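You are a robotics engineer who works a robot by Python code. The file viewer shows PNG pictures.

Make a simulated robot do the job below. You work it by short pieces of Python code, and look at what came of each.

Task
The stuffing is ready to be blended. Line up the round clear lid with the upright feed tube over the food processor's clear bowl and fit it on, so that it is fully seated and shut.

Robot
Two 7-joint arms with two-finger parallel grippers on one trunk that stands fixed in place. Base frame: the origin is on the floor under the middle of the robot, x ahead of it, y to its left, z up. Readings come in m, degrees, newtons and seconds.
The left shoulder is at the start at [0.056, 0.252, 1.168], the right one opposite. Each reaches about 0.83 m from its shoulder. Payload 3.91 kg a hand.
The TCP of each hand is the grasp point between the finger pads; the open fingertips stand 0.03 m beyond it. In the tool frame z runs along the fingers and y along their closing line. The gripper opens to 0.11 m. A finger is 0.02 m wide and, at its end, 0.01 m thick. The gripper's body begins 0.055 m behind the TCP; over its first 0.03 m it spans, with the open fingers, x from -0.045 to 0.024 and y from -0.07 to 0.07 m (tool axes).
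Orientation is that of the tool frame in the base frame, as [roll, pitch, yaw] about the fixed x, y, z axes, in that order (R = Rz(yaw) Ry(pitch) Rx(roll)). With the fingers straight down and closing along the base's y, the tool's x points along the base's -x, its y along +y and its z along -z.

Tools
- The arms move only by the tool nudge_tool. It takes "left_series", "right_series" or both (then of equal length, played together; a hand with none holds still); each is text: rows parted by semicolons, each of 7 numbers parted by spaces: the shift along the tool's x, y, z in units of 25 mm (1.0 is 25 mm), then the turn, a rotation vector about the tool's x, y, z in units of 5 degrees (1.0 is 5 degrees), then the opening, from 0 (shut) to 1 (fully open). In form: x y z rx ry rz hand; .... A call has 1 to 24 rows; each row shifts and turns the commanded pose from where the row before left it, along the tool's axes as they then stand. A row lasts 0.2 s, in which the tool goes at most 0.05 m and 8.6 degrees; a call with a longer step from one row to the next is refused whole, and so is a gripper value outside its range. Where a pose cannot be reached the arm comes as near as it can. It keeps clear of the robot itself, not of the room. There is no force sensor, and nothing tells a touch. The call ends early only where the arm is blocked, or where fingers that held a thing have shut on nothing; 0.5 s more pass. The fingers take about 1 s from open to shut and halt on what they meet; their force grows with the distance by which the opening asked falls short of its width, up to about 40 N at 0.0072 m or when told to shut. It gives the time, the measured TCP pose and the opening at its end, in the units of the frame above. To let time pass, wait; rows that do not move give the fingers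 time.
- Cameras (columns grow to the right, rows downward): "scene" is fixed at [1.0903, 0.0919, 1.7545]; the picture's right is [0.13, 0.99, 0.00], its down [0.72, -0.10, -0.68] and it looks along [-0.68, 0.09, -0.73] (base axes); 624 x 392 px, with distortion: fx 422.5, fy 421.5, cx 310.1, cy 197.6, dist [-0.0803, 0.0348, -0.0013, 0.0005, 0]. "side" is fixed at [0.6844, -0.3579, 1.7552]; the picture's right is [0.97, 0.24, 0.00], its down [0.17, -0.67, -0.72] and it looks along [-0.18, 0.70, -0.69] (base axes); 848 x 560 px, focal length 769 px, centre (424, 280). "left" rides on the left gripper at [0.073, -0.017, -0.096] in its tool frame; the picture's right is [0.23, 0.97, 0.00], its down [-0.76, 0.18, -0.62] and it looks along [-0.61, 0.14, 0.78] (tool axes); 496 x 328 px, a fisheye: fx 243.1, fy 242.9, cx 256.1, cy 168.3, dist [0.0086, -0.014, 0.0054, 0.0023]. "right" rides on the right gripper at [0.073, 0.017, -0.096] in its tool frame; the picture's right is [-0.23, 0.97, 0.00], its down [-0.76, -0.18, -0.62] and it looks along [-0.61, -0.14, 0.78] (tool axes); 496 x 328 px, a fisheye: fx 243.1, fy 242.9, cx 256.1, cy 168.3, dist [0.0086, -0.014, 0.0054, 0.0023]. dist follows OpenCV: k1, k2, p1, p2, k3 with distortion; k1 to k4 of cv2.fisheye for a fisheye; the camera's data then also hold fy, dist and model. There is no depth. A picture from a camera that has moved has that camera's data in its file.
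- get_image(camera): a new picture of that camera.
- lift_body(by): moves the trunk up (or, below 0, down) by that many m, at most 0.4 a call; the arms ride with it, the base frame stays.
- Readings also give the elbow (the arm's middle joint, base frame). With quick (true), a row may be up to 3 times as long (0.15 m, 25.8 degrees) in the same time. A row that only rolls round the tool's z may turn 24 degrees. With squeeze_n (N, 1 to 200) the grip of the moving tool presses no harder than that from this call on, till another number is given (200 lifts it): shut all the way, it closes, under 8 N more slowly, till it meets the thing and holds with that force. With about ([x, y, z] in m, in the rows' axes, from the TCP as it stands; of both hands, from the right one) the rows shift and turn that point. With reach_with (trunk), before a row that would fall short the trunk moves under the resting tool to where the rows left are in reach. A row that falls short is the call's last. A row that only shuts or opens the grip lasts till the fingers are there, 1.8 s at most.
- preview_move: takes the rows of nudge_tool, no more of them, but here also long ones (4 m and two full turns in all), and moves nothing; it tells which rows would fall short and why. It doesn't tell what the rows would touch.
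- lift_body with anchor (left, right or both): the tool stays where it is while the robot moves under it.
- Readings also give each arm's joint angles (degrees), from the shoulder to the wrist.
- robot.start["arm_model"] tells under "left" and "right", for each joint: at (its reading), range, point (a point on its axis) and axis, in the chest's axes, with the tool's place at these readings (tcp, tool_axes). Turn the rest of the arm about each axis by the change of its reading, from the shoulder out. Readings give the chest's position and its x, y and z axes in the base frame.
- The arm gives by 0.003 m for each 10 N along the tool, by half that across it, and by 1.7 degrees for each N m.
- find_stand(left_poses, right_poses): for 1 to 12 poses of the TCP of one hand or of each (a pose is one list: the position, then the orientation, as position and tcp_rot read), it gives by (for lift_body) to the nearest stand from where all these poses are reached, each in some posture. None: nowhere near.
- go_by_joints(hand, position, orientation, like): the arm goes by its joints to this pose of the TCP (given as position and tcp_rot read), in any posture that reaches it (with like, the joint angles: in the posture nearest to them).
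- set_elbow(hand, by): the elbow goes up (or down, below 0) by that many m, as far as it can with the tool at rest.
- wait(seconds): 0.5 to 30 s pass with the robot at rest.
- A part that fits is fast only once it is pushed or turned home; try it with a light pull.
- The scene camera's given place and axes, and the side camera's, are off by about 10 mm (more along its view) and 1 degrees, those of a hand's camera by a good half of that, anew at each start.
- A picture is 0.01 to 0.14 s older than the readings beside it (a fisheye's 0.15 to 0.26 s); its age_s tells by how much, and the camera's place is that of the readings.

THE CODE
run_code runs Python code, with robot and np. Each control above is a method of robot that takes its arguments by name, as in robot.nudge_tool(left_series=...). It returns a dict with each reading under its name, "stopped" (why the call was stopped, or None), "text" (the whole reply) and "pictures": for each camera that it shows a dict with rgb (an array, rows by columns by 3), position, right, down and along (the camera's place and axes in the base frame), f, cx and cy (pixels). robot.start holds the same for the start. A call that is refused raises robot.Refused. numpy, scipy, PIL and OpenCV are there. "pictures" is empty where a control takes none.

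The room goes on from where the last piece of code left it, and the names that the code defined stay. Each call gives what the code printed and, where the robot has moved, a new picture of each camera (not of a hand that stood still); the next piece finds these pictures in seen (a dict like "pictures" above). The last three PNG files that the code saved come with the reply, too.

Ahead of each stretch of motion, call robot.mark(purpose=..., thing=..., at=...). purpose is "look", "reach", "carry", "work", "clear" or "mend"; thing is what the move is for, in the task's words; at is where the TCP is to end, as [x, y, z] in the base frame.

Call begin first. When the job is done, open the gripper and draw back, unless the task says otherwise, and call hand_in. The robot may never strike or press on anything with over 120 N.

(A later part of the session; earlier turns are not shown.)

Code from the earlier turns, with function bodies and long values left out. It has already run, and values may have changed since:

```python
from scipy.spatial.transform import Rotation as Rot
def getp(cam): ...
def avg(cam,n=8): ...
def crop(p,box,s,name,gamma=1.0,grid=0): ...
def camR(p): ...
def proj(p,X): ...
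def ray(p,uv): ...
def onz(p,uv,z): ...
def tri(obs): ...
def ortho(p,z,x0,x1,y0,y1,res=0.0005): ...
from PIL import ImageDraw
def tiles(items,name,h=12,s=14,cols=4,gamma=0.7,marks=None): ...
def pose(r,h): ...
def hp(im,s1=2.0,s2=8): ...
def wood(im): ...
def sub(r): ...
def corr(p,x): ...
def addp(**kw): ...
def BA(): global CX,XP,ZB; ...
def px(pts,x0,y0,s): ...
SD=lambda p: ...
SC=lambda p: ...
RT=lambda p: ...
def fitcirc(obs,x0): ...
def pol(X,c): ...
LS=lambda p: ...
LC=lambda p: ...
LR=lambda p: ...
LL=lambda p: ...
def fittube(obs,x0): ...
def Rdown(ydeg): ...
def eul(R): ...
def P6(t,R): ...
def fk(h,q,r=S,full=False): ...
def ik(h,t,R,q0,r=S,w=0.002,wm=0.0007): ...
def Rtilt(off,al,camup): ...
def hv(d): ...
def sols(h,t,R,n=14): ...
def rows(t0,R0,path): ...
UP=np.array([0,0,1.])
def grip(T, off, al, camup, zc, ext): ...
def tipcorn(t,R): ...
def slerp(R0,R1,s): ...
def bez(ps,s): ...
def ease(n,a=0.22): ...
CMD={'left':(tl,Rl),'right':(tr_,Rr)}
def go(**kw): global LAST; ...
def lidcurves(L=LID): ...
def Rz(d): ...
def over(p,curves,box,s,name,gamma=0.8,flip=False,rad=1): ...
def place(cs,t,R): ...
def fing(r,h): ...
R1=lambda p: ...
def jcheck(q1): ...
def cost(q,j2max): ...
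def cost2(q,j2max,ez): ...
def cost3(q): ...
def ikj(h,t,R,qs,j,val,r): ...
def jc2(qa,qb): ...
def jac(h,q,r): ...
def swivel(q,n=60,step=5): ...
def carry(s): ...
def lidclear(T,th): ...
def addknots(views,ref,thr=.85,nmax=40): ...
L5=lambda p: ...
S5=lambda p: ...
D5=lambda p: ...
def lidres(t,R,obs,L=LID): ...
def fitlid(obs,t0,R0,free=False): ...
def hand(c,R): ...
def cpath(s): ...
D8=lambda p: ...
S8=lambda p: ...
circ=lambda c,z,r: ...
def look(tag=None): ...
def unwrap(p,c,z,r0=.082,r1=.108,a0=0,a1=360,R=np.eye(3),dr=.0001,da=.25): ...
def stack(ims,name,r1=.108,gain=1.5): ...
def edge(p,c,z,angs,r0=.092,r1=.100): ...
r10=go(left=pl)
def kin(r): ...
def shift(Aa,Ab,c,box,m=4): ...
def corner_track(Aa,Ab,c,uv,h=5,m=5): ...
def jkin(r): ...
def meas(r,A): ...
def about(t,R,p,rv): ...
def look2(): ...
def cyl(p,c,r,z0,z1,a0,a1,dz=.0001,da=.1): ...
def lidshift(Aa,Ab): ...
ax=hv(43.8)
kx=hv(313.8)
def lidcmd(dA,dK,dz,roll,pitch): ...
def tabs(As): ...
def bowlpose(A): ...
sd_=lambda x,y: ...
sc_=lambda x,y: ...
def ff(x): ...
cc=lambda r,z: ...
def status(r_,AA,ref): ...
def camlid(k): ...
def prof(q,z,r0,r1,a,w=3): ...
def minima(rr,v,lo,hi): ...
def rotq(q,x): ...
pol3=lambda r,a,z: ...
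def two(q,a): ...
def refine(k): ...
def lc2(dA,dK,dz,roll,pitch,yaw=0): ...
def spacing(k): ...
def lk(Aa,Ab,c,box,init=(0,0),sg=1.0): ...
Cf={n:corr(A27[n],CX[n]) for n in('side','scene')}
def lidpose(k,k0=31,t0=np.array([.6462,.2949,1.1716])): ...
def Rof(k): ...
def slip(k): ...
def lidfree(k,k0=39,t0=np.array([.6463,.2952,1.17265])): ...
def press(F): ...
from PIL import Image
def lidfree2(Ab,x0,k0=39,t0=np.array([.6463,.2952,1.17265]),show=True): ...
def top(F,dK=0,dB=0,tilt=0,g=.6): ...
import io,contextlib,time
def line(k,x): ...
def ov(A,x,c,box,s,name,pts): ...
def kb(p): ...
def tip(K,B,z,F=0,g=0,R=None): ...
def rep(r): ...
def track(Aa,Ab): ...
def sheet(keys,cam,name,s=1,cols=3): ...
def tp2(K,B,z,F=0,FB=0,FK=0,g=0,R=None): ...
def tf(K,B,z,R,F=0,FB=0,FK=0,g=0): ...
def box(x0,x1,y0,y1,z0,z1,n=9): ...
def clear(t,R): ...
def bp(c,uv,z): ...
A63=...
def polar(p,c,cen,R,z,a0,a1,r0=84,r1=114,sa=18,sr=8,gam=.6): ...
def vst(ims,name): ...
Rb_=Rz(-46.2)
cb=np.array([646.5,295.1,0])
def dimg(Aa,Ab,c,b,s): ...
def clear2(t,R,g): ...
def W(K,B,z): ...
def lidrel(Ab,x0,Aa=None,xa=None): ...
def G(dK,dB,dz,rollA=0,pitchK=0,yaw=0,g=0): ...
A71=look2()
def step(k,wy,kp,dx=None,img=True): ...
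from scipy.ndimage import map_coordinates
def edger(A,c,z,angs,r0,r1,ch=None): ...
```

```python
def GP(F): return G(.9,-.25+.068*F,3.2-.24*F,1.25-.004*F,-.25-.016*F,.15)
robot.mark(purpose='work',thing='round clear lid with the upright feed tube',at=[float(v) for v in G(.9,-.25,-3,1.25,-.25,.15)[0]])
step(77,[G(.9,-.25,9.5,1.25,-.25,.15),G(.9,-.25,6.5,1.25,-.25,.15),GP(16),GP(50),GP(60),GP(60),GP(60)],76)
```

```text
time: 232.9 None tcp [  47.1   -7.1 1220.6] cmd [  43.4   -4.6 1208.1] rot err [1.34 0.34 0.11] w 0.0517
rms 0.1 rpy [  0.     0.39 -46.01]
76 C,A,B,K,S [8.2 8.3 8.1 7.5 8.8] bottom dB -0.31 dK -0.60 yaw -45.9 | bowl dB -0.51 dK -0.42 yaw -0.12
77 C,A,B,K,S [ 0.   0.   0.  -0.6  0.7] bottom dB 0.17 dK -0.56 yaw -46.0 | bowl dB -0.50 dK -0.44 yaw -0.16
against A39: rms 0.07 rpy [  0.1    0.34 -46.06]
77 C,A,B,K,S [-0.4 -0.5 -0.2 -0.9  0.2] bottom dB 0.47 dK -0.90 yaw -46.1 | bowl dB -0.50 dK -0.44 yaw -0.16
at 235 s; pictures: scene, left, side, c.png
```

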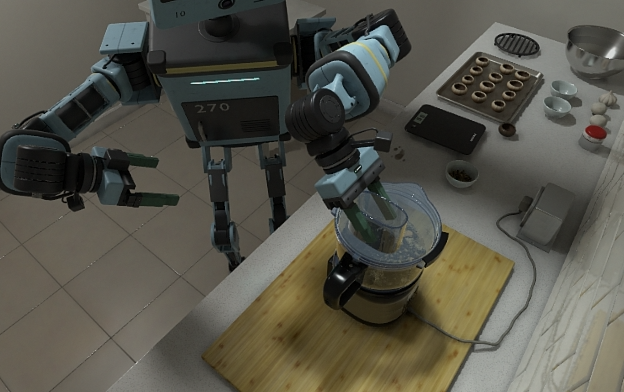

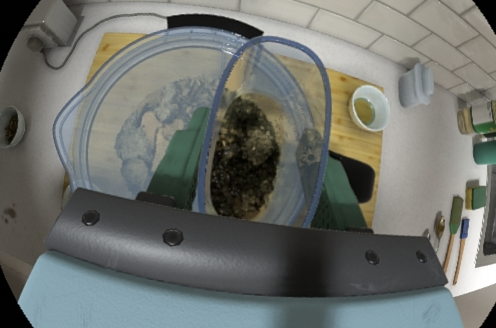

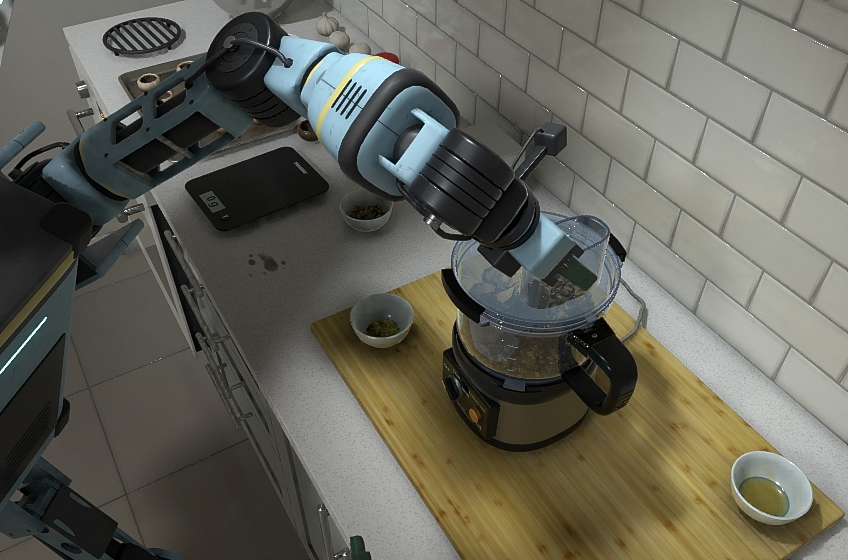

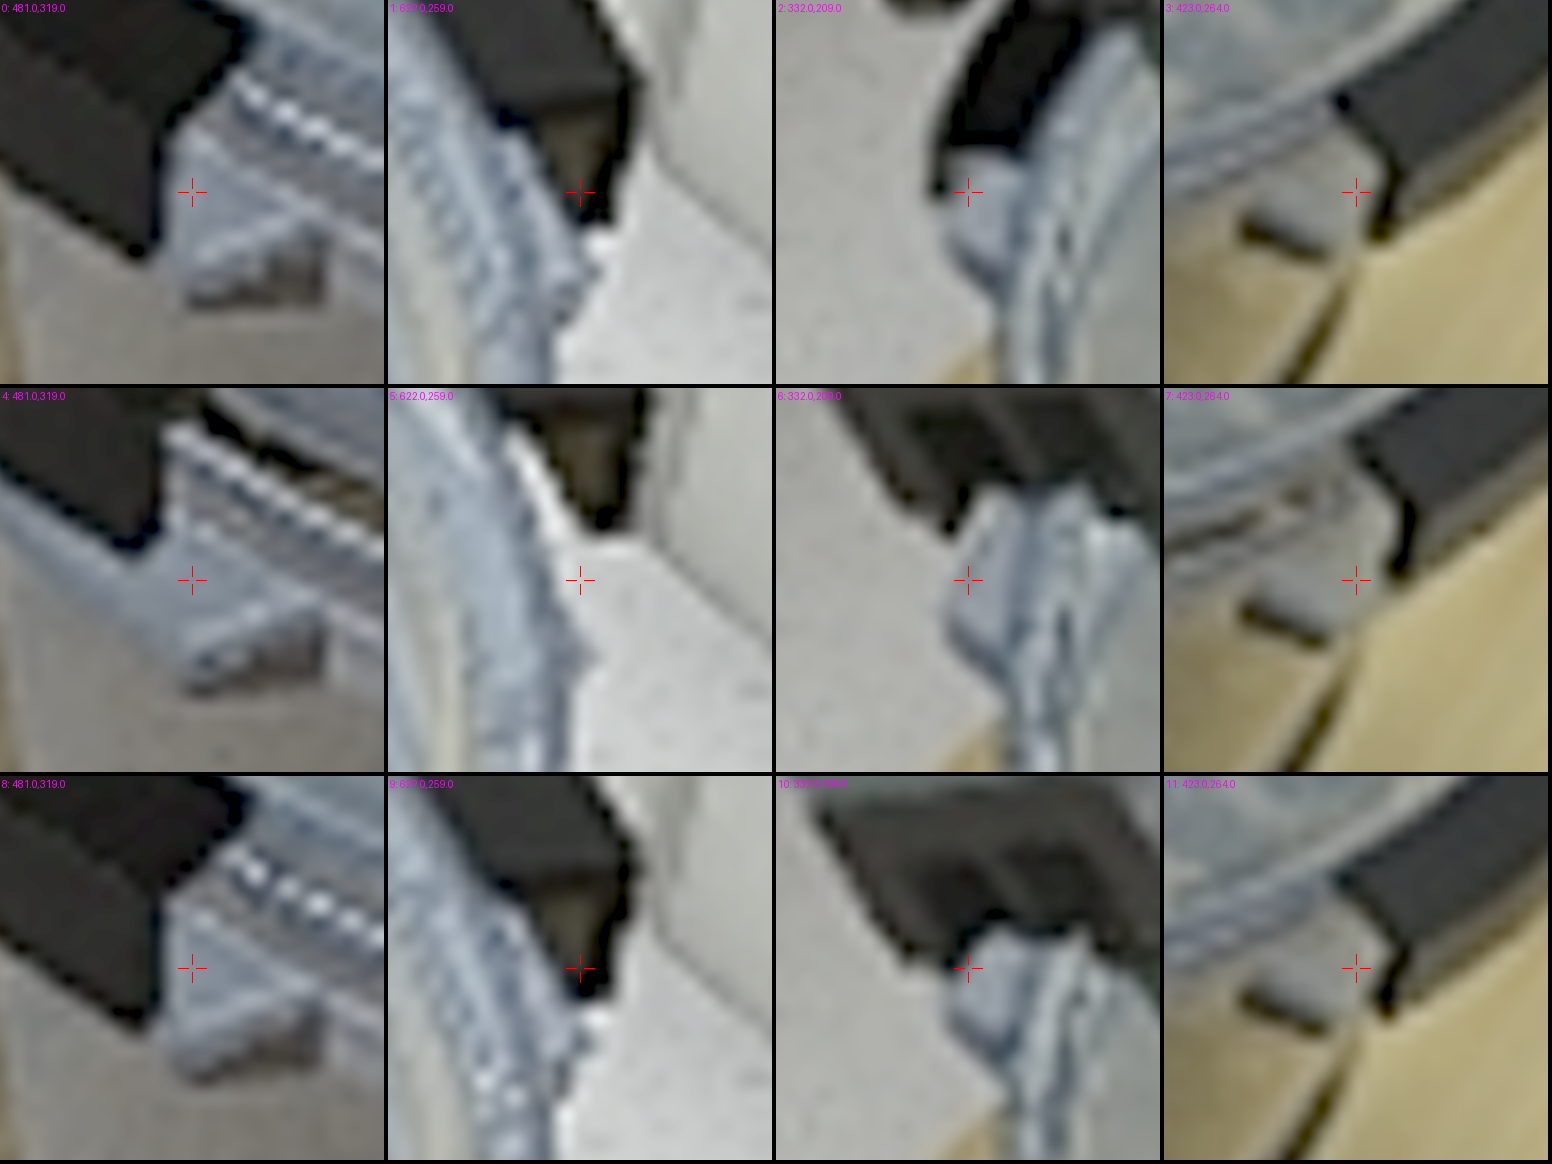

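```python
def Hh(yaw,dz,dK=0,dB=0,roll=0,pitch=0,g=0):
    t,R,_=G(1.0,-.3,dz,1.25+roll,-.2+pitch,.15); t,R=about(t,R,W(-.3,0,1158),UP*yaw); return (t+(kx*dK+ax*dB)/1000,R,g)
tq,Rq_=pose(r76,'left'); tj,Rj=fk('left',r76['left_joint angles'],r10); Rl76=Rot.from_euler('xyz',x76[3:],degrees=True).as_matrix(); p76=x76[:3]/1000-[0,0,.00025]
GRIP=[(R_.T@(p76-t_),R_.T@Rl76) for t_,R_ in((tq,Rq_),(tj,Rj))]
def klid(r):
    out=[]
    for (t,R),(a,b) in zip((pose(r,'left'),fk('left',r['left_joint angles'],r10)),GRIP):
        x=np.r_[(t+R@a)*1000,eul(R@b)]; out.append(x); print('  kin K,B,z',kb(x[:3]/1000)-[0,0,1172.65],'rpy',np.round(x[3:],2))
    return np.mean(out,0)
for k in(72,73,77): print(k); klid(globals()['r%d'%k])
def step2(k,wy,**kw):
    g=globals()
    with contextlib.redirect_stdout(io.StringIO()): r=go(left=wy,**kw)
    g['r%d'%k]=r; t,R=pose(r,'left'); print(r['text'].split('\n')[0],r['stopped'],'tcp',kb(t),'cmd',kb(CMD['left'][0]),'rot err',np.round(np.degrees(Rot.from_matrix(R@CMD['left'][1].T).as_rotvec()),2),'w',r['left_gripper_width'])
    A=look2(); g['A%d'%k]=A; g['x%d'%k]=klid(r); b=bowlpose(A)[0]; print('bowl dB %.2f dK %.2f yaw %.2f'%(b[:2]@ax[:2],b[:2]@kx[:2],b[2]))
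robot.mark(purpose='work',thing='round clear lid with the upright feed tube',at=[float(v) for v in Hh(-15,2)[0]])
step2(78,[GP(40),GP(18),Hh(0,2.2),Hh(-1,2.2),Hh(-3.5,2),Hh(-7,2),Hh(-11,2),Hh(-14,2),Hh(-15,2)])
```

```text
72
  kin K,B,z [ 0.2  -1.    1.55] rpy [  0.05   0.32 -46.49]
  kin K,B,z [-1.5  -0.3   0.65] rpy [  0.01   0.44 -46.28]
73
  kin K,B,z [ 0.3  -1.1   1.25] rpy [ -0.05   0.47 -46.56]
  kin K,B,z [-1.3   0.2  -0.55] rpy [ -0.05   0.52 -46.33]
77
  kin K,B,z [1.9  1.2  0.15] rpy [  0.25   0.32 -45.89]
  kin K,B,z [ 0.    2.3  -3.65] rpy [  0.05   0.39 -45.9 ]
time: 237.1 None tcp [  43.4  -21.9 1222.3] cmd [  40.7  -20.3 1220.5] rot err [-0.17 -0.38  0.63] w 0.0516
  kin K,B,z [ 2.   -2.9   1.35] rpy [  0.06  -0.21 -60.35]
  kin K,B,z [ 1.   -1.8  -2.55] rpy [ -0.08  -0.13 -60.32]
numpy/_core/_methods.py:222: RuntimeWarning: Degrees of freedom <= 0 for slice
  ret = _var(a, axis=axis, dtype=dtype, out=out, ddof=ddof,
numpy/_core/_methods.py:180: RuntimeWarning: invalid value encountered in divide
  arrmean = um.true_divide(arrmean, div, out=arrmean,
numpy/_core/_methods.py:214: RuntimeWarning: invalid value encountered in scalar divide
  ret = ret.dtype.type(ret / rcount)
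bowl dB 0.00 dK 0.00 yaw 0.00
at 239 s; pictures: scene, left, side, a.png, b.png, c.png
```

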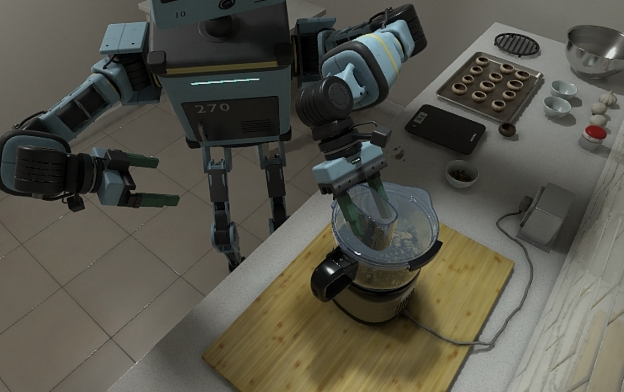

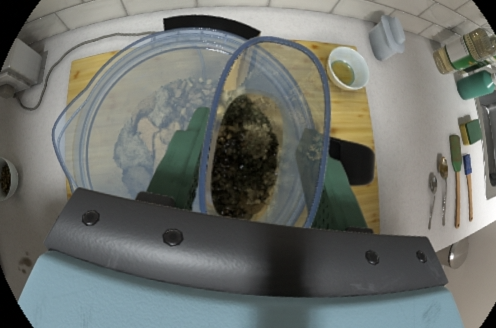

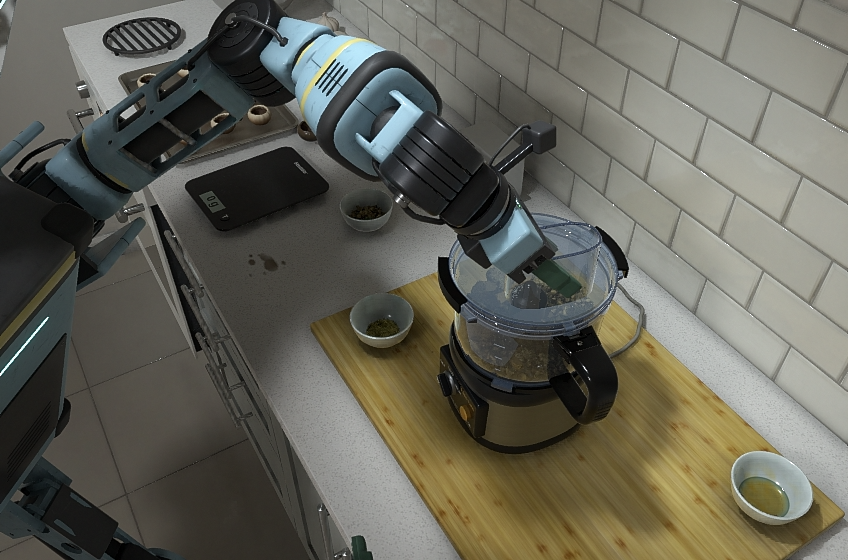

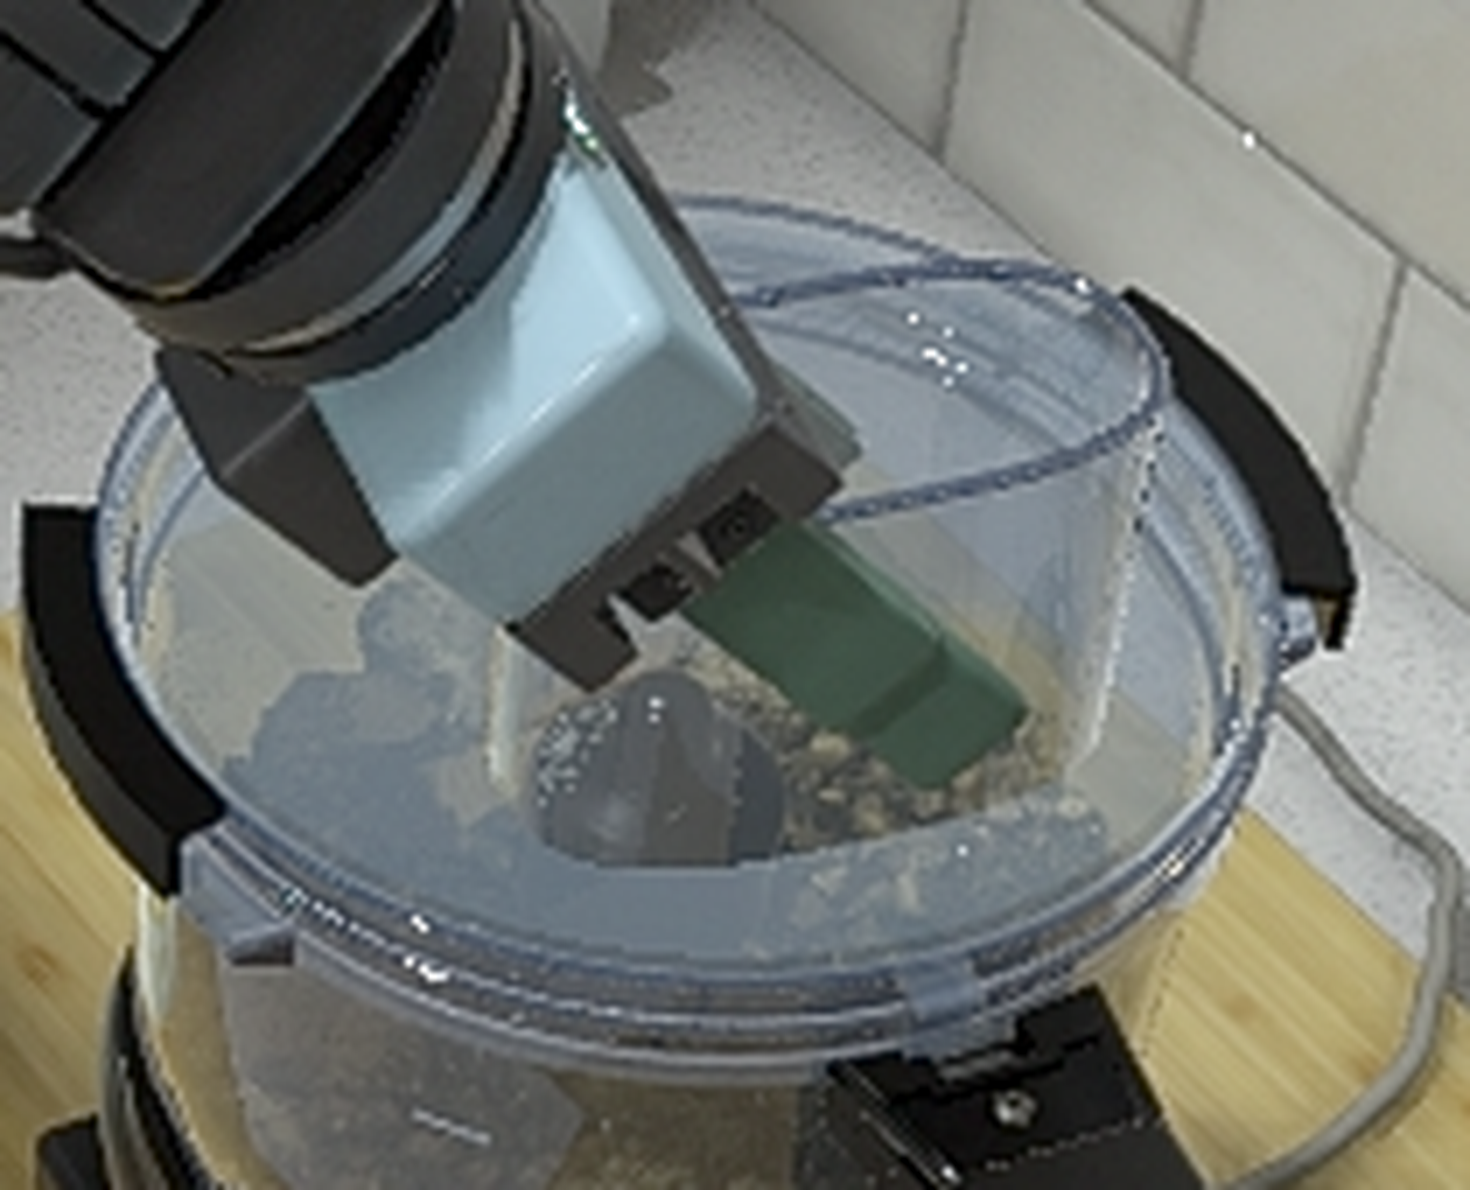

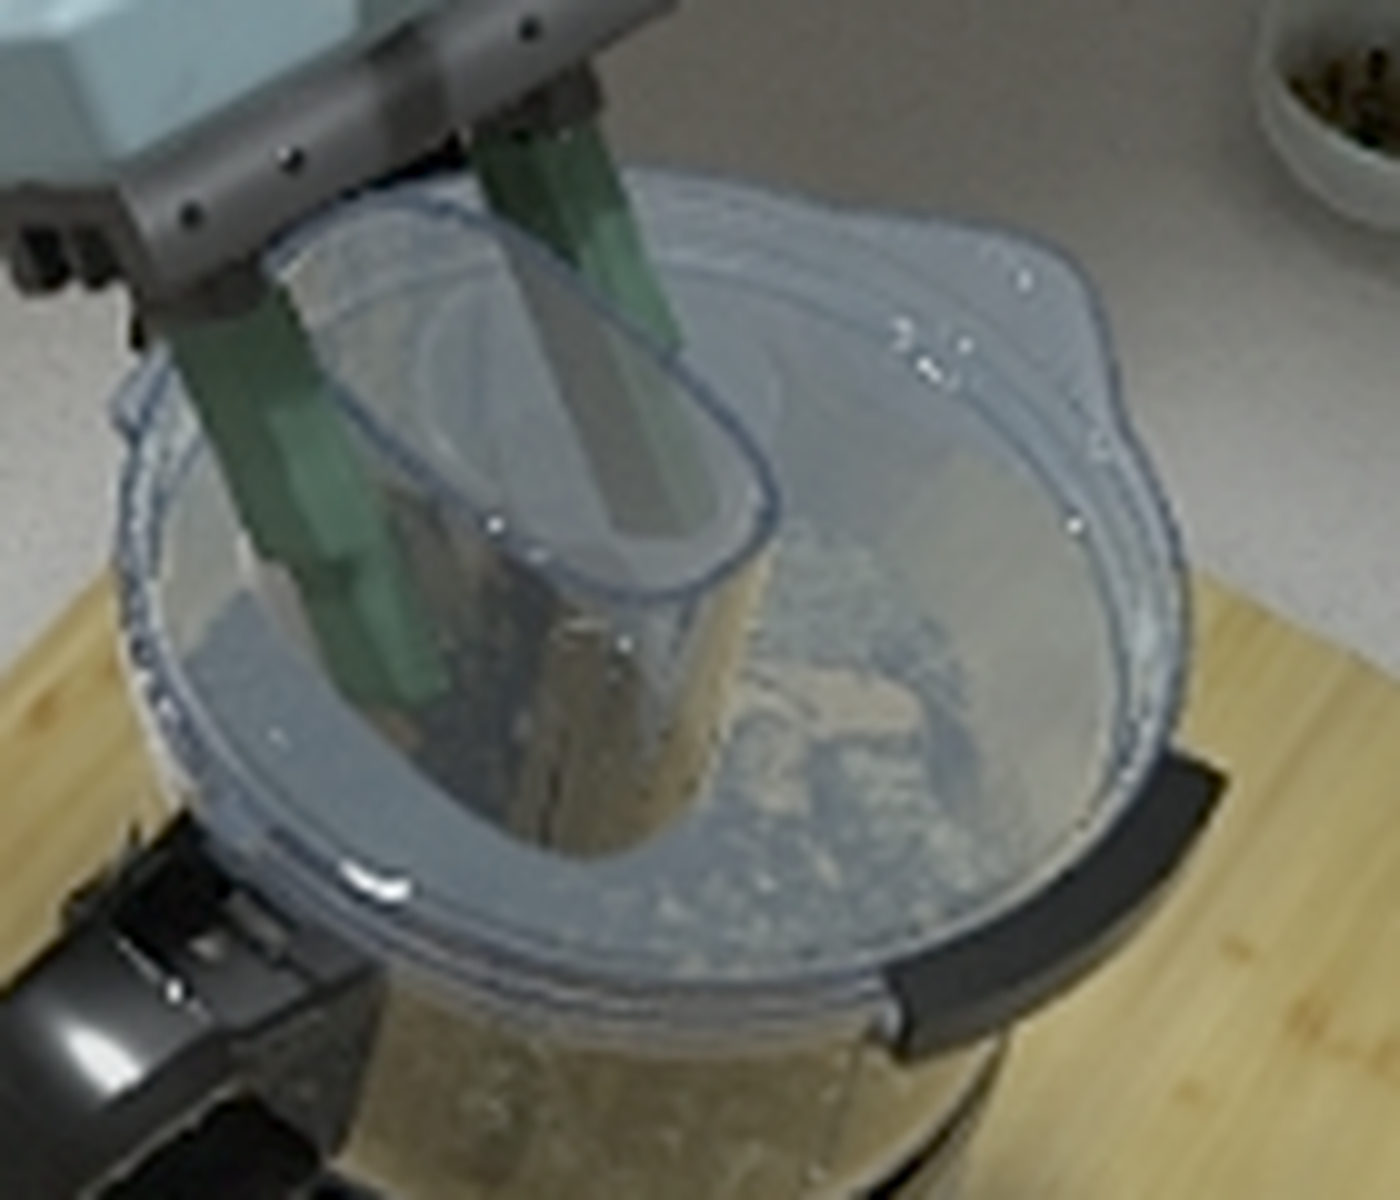

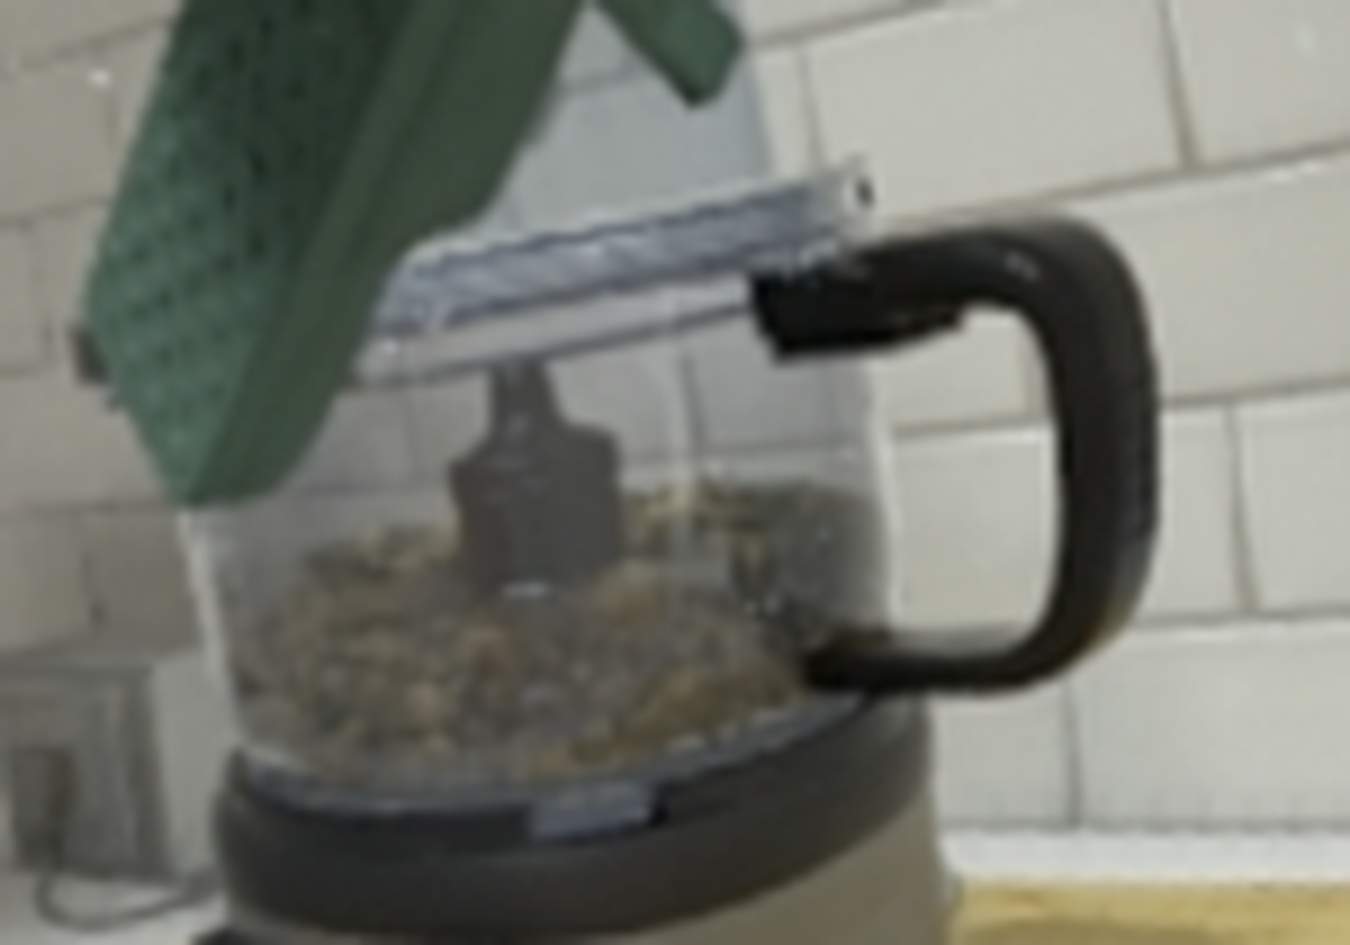

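```python
crop(A78['side'],(595,245,640,295),28,'a.png',.55)
crop(A78['left'],(140,5,290,75),10,'b.png',.7)
crop(A78['side'],(440,285,490,335),26,'c.png',.55)
```

```text
at 239 s; pictures: a.png, b.png, c.png
```

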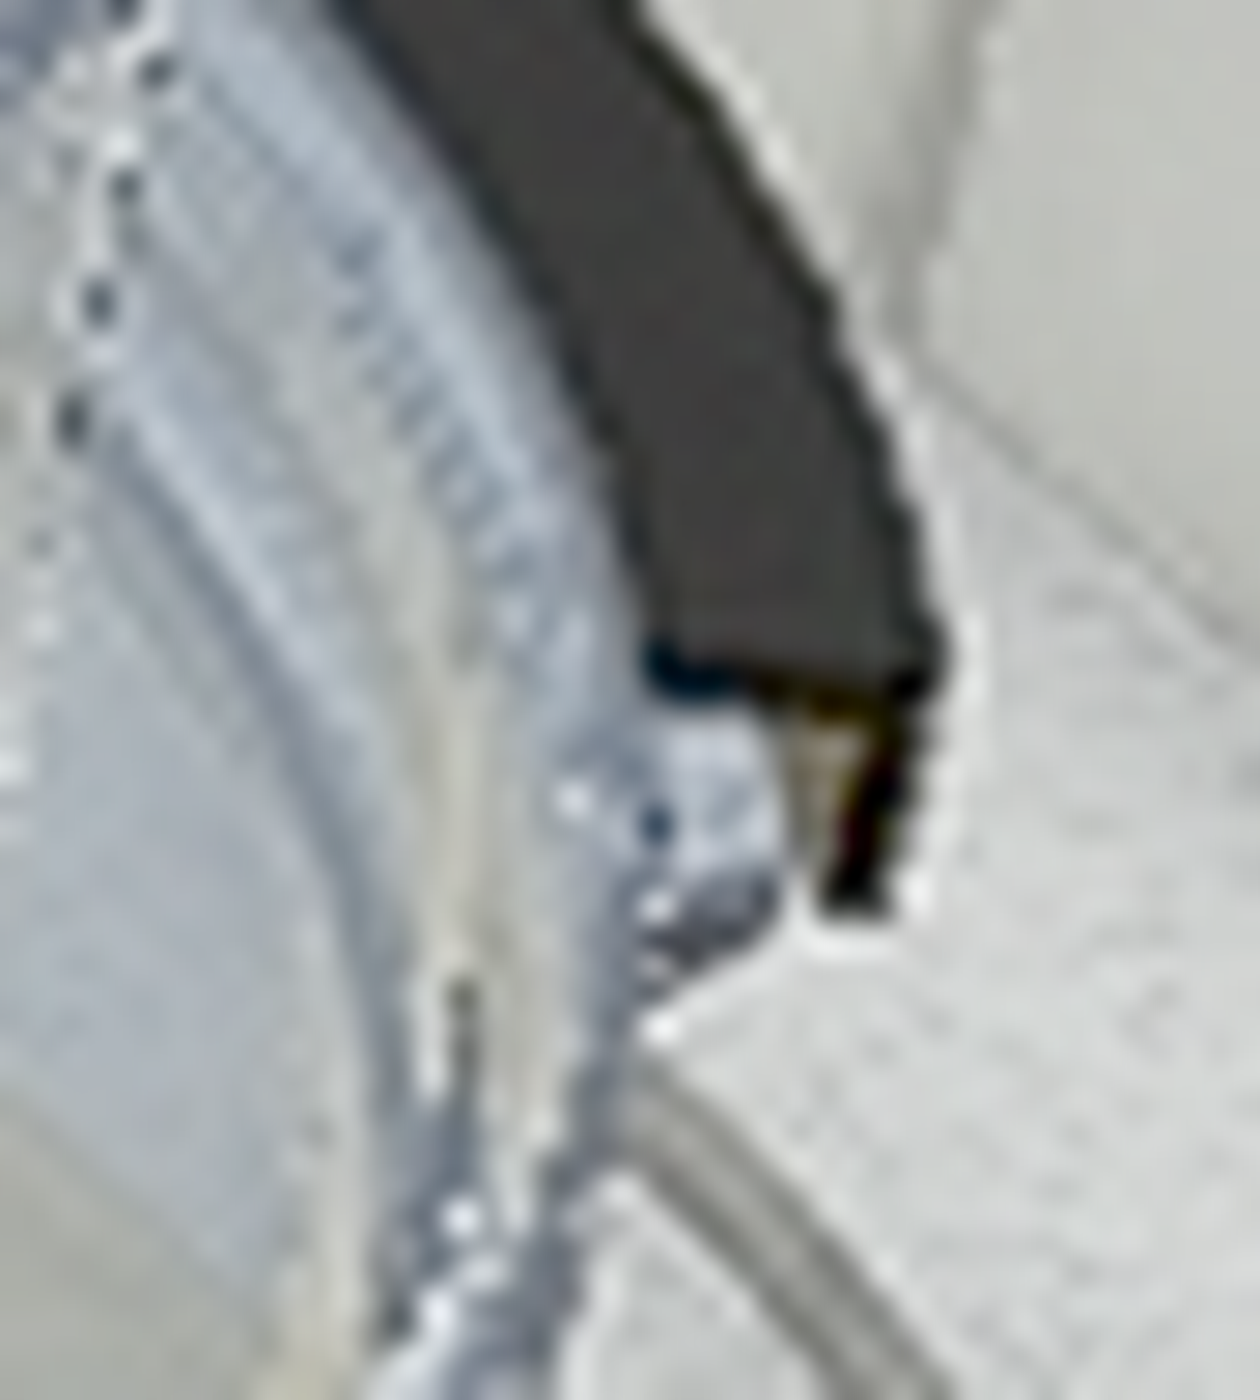

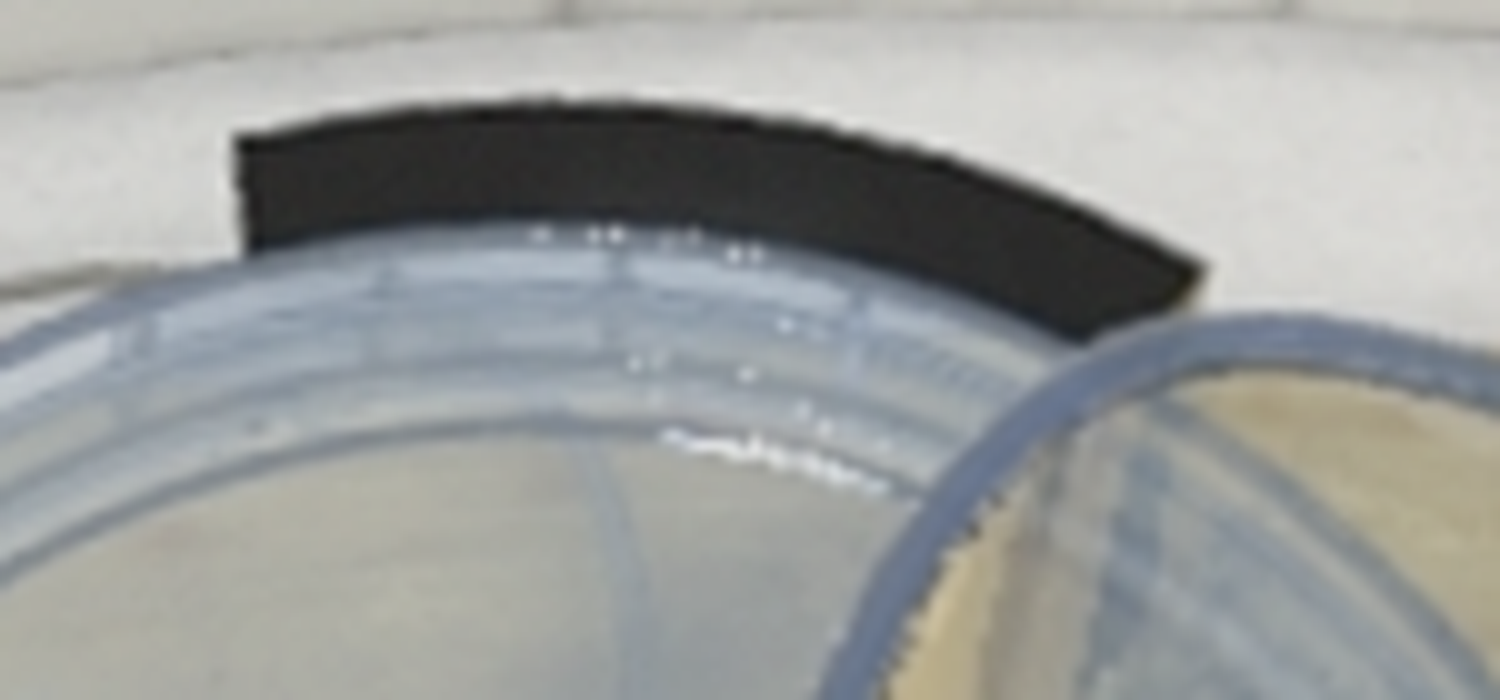

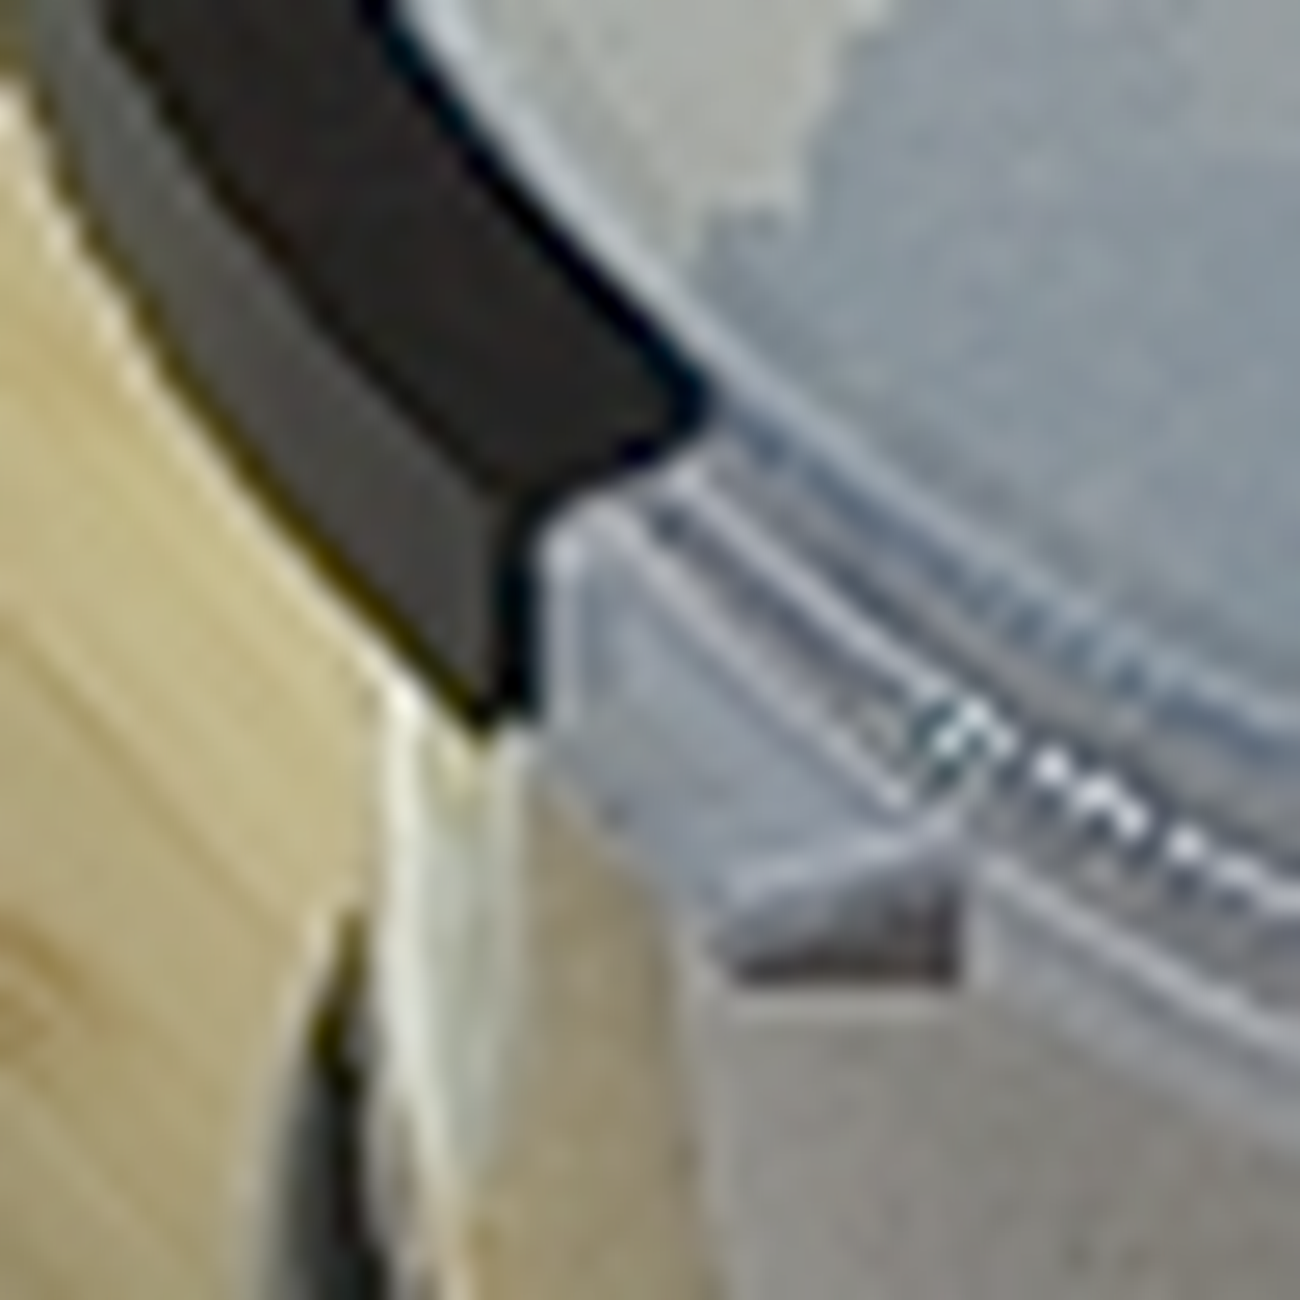

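```python
def hst(ims,name):
    out=Image.new('RGB',(sum(i.width+4 for i in ims),ims[0].height)); x=0
    for i in ims: out.paste(i,(x,0)); x+=i.width+4
    out.save(name)
def gridded(im,s,n=10):
    d=ImageDraw.Draw(im)
    for x in range(0,im.width,n*s):
        for y in range(0,im.height,n*s): d.ellipse([x-1,y-1,x+1,y+1],fill=(255,0,0))
    return im
hst([gridded(crop(A['side'],(430,200,650,470),4,None,.6),4) for A in(A77,A78)],'a.png')
hst([gridded(crop(A['scene'],(300,170,460,340),6,None,.6),6) for A in(A77,A78)],'b.png')
hst([gridded(crop(A['right'],(50,40,200,200),6,None,.7).rotate(180),6) for A in(A77,A78)],'c.png')
print(r77['text']); print(r78['text'])
```

```text
time: 232.9
left_position: [0.6738, 0.2563, 1.2206]
left_tcp_rot: [179.7, -41.5, 44.9]
left_gripper_width: 0.0517
left_joint angles: [149.2, 19.6, -120.2, 66.5, -94.3, 84.8, 84.5]
left_elbow: [0.3257, 0.3379, 1.3441]
right_position: [0.513, -0.1304, 1.1911]
right_tcp_rot: [179.9, 55.2, -64.9]
right_gripper_width: 0.1084
right_joint angles: [109.3, 34.0, -58.4, 75.8, 132.1, -95.9, -60.4]
right_elbow: [0.3449, -0.4197, 1.1608]
left joints allow a turn about the tool's z of: [250.0, -80.0]
trunk travel left (down, up): [-0.429, 0.086]
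chest position: [0.0355, -0.0023, 1.1776]
chest axes: [[0.9174, 0.0005, -0.3979], [0.0, 1.0, 0.0012], [0.3979, -0.0011, 0.9174]]
time: 237.1
left_position: [0.6605, 0.2487, 1.2223]
left_tcp_rot: [179.0, -41.3, 30.9]
left_gripper_width: 0.0516
left_joint angles: [151.4, 26.7, -117.6, 77.7, -95.7, 78.2, 77.5]
left_elbow: [0.3098, 0.3768, 1.3456]
right_position: [0.5145, -0.1301, 1.1919]
right_tcp_rot: [179.9, 55.2, -64.9]
right_gripper_width: 0.1084
right_joint angles: [109.5, 34.0, -58.3, 75.8, 132.1, -96.0, -60.3]
right_elbow: [0.3449, -0.4197, 1.1608]
left joints allow a turn about the tool's z of: [240.0, -90.0]
trunk travel left (down, up): [-0.429, 0.086]
chest position: [0.0367, -0.0015, 1.1764]
chest axes: [[0.9168, 0.0003, -0.3993], [0.0, 1.0, 0.0008], [0.3993, -0.0008, 0.9168]]
at 239 s; pictures: a.png, b.png, c.png
```

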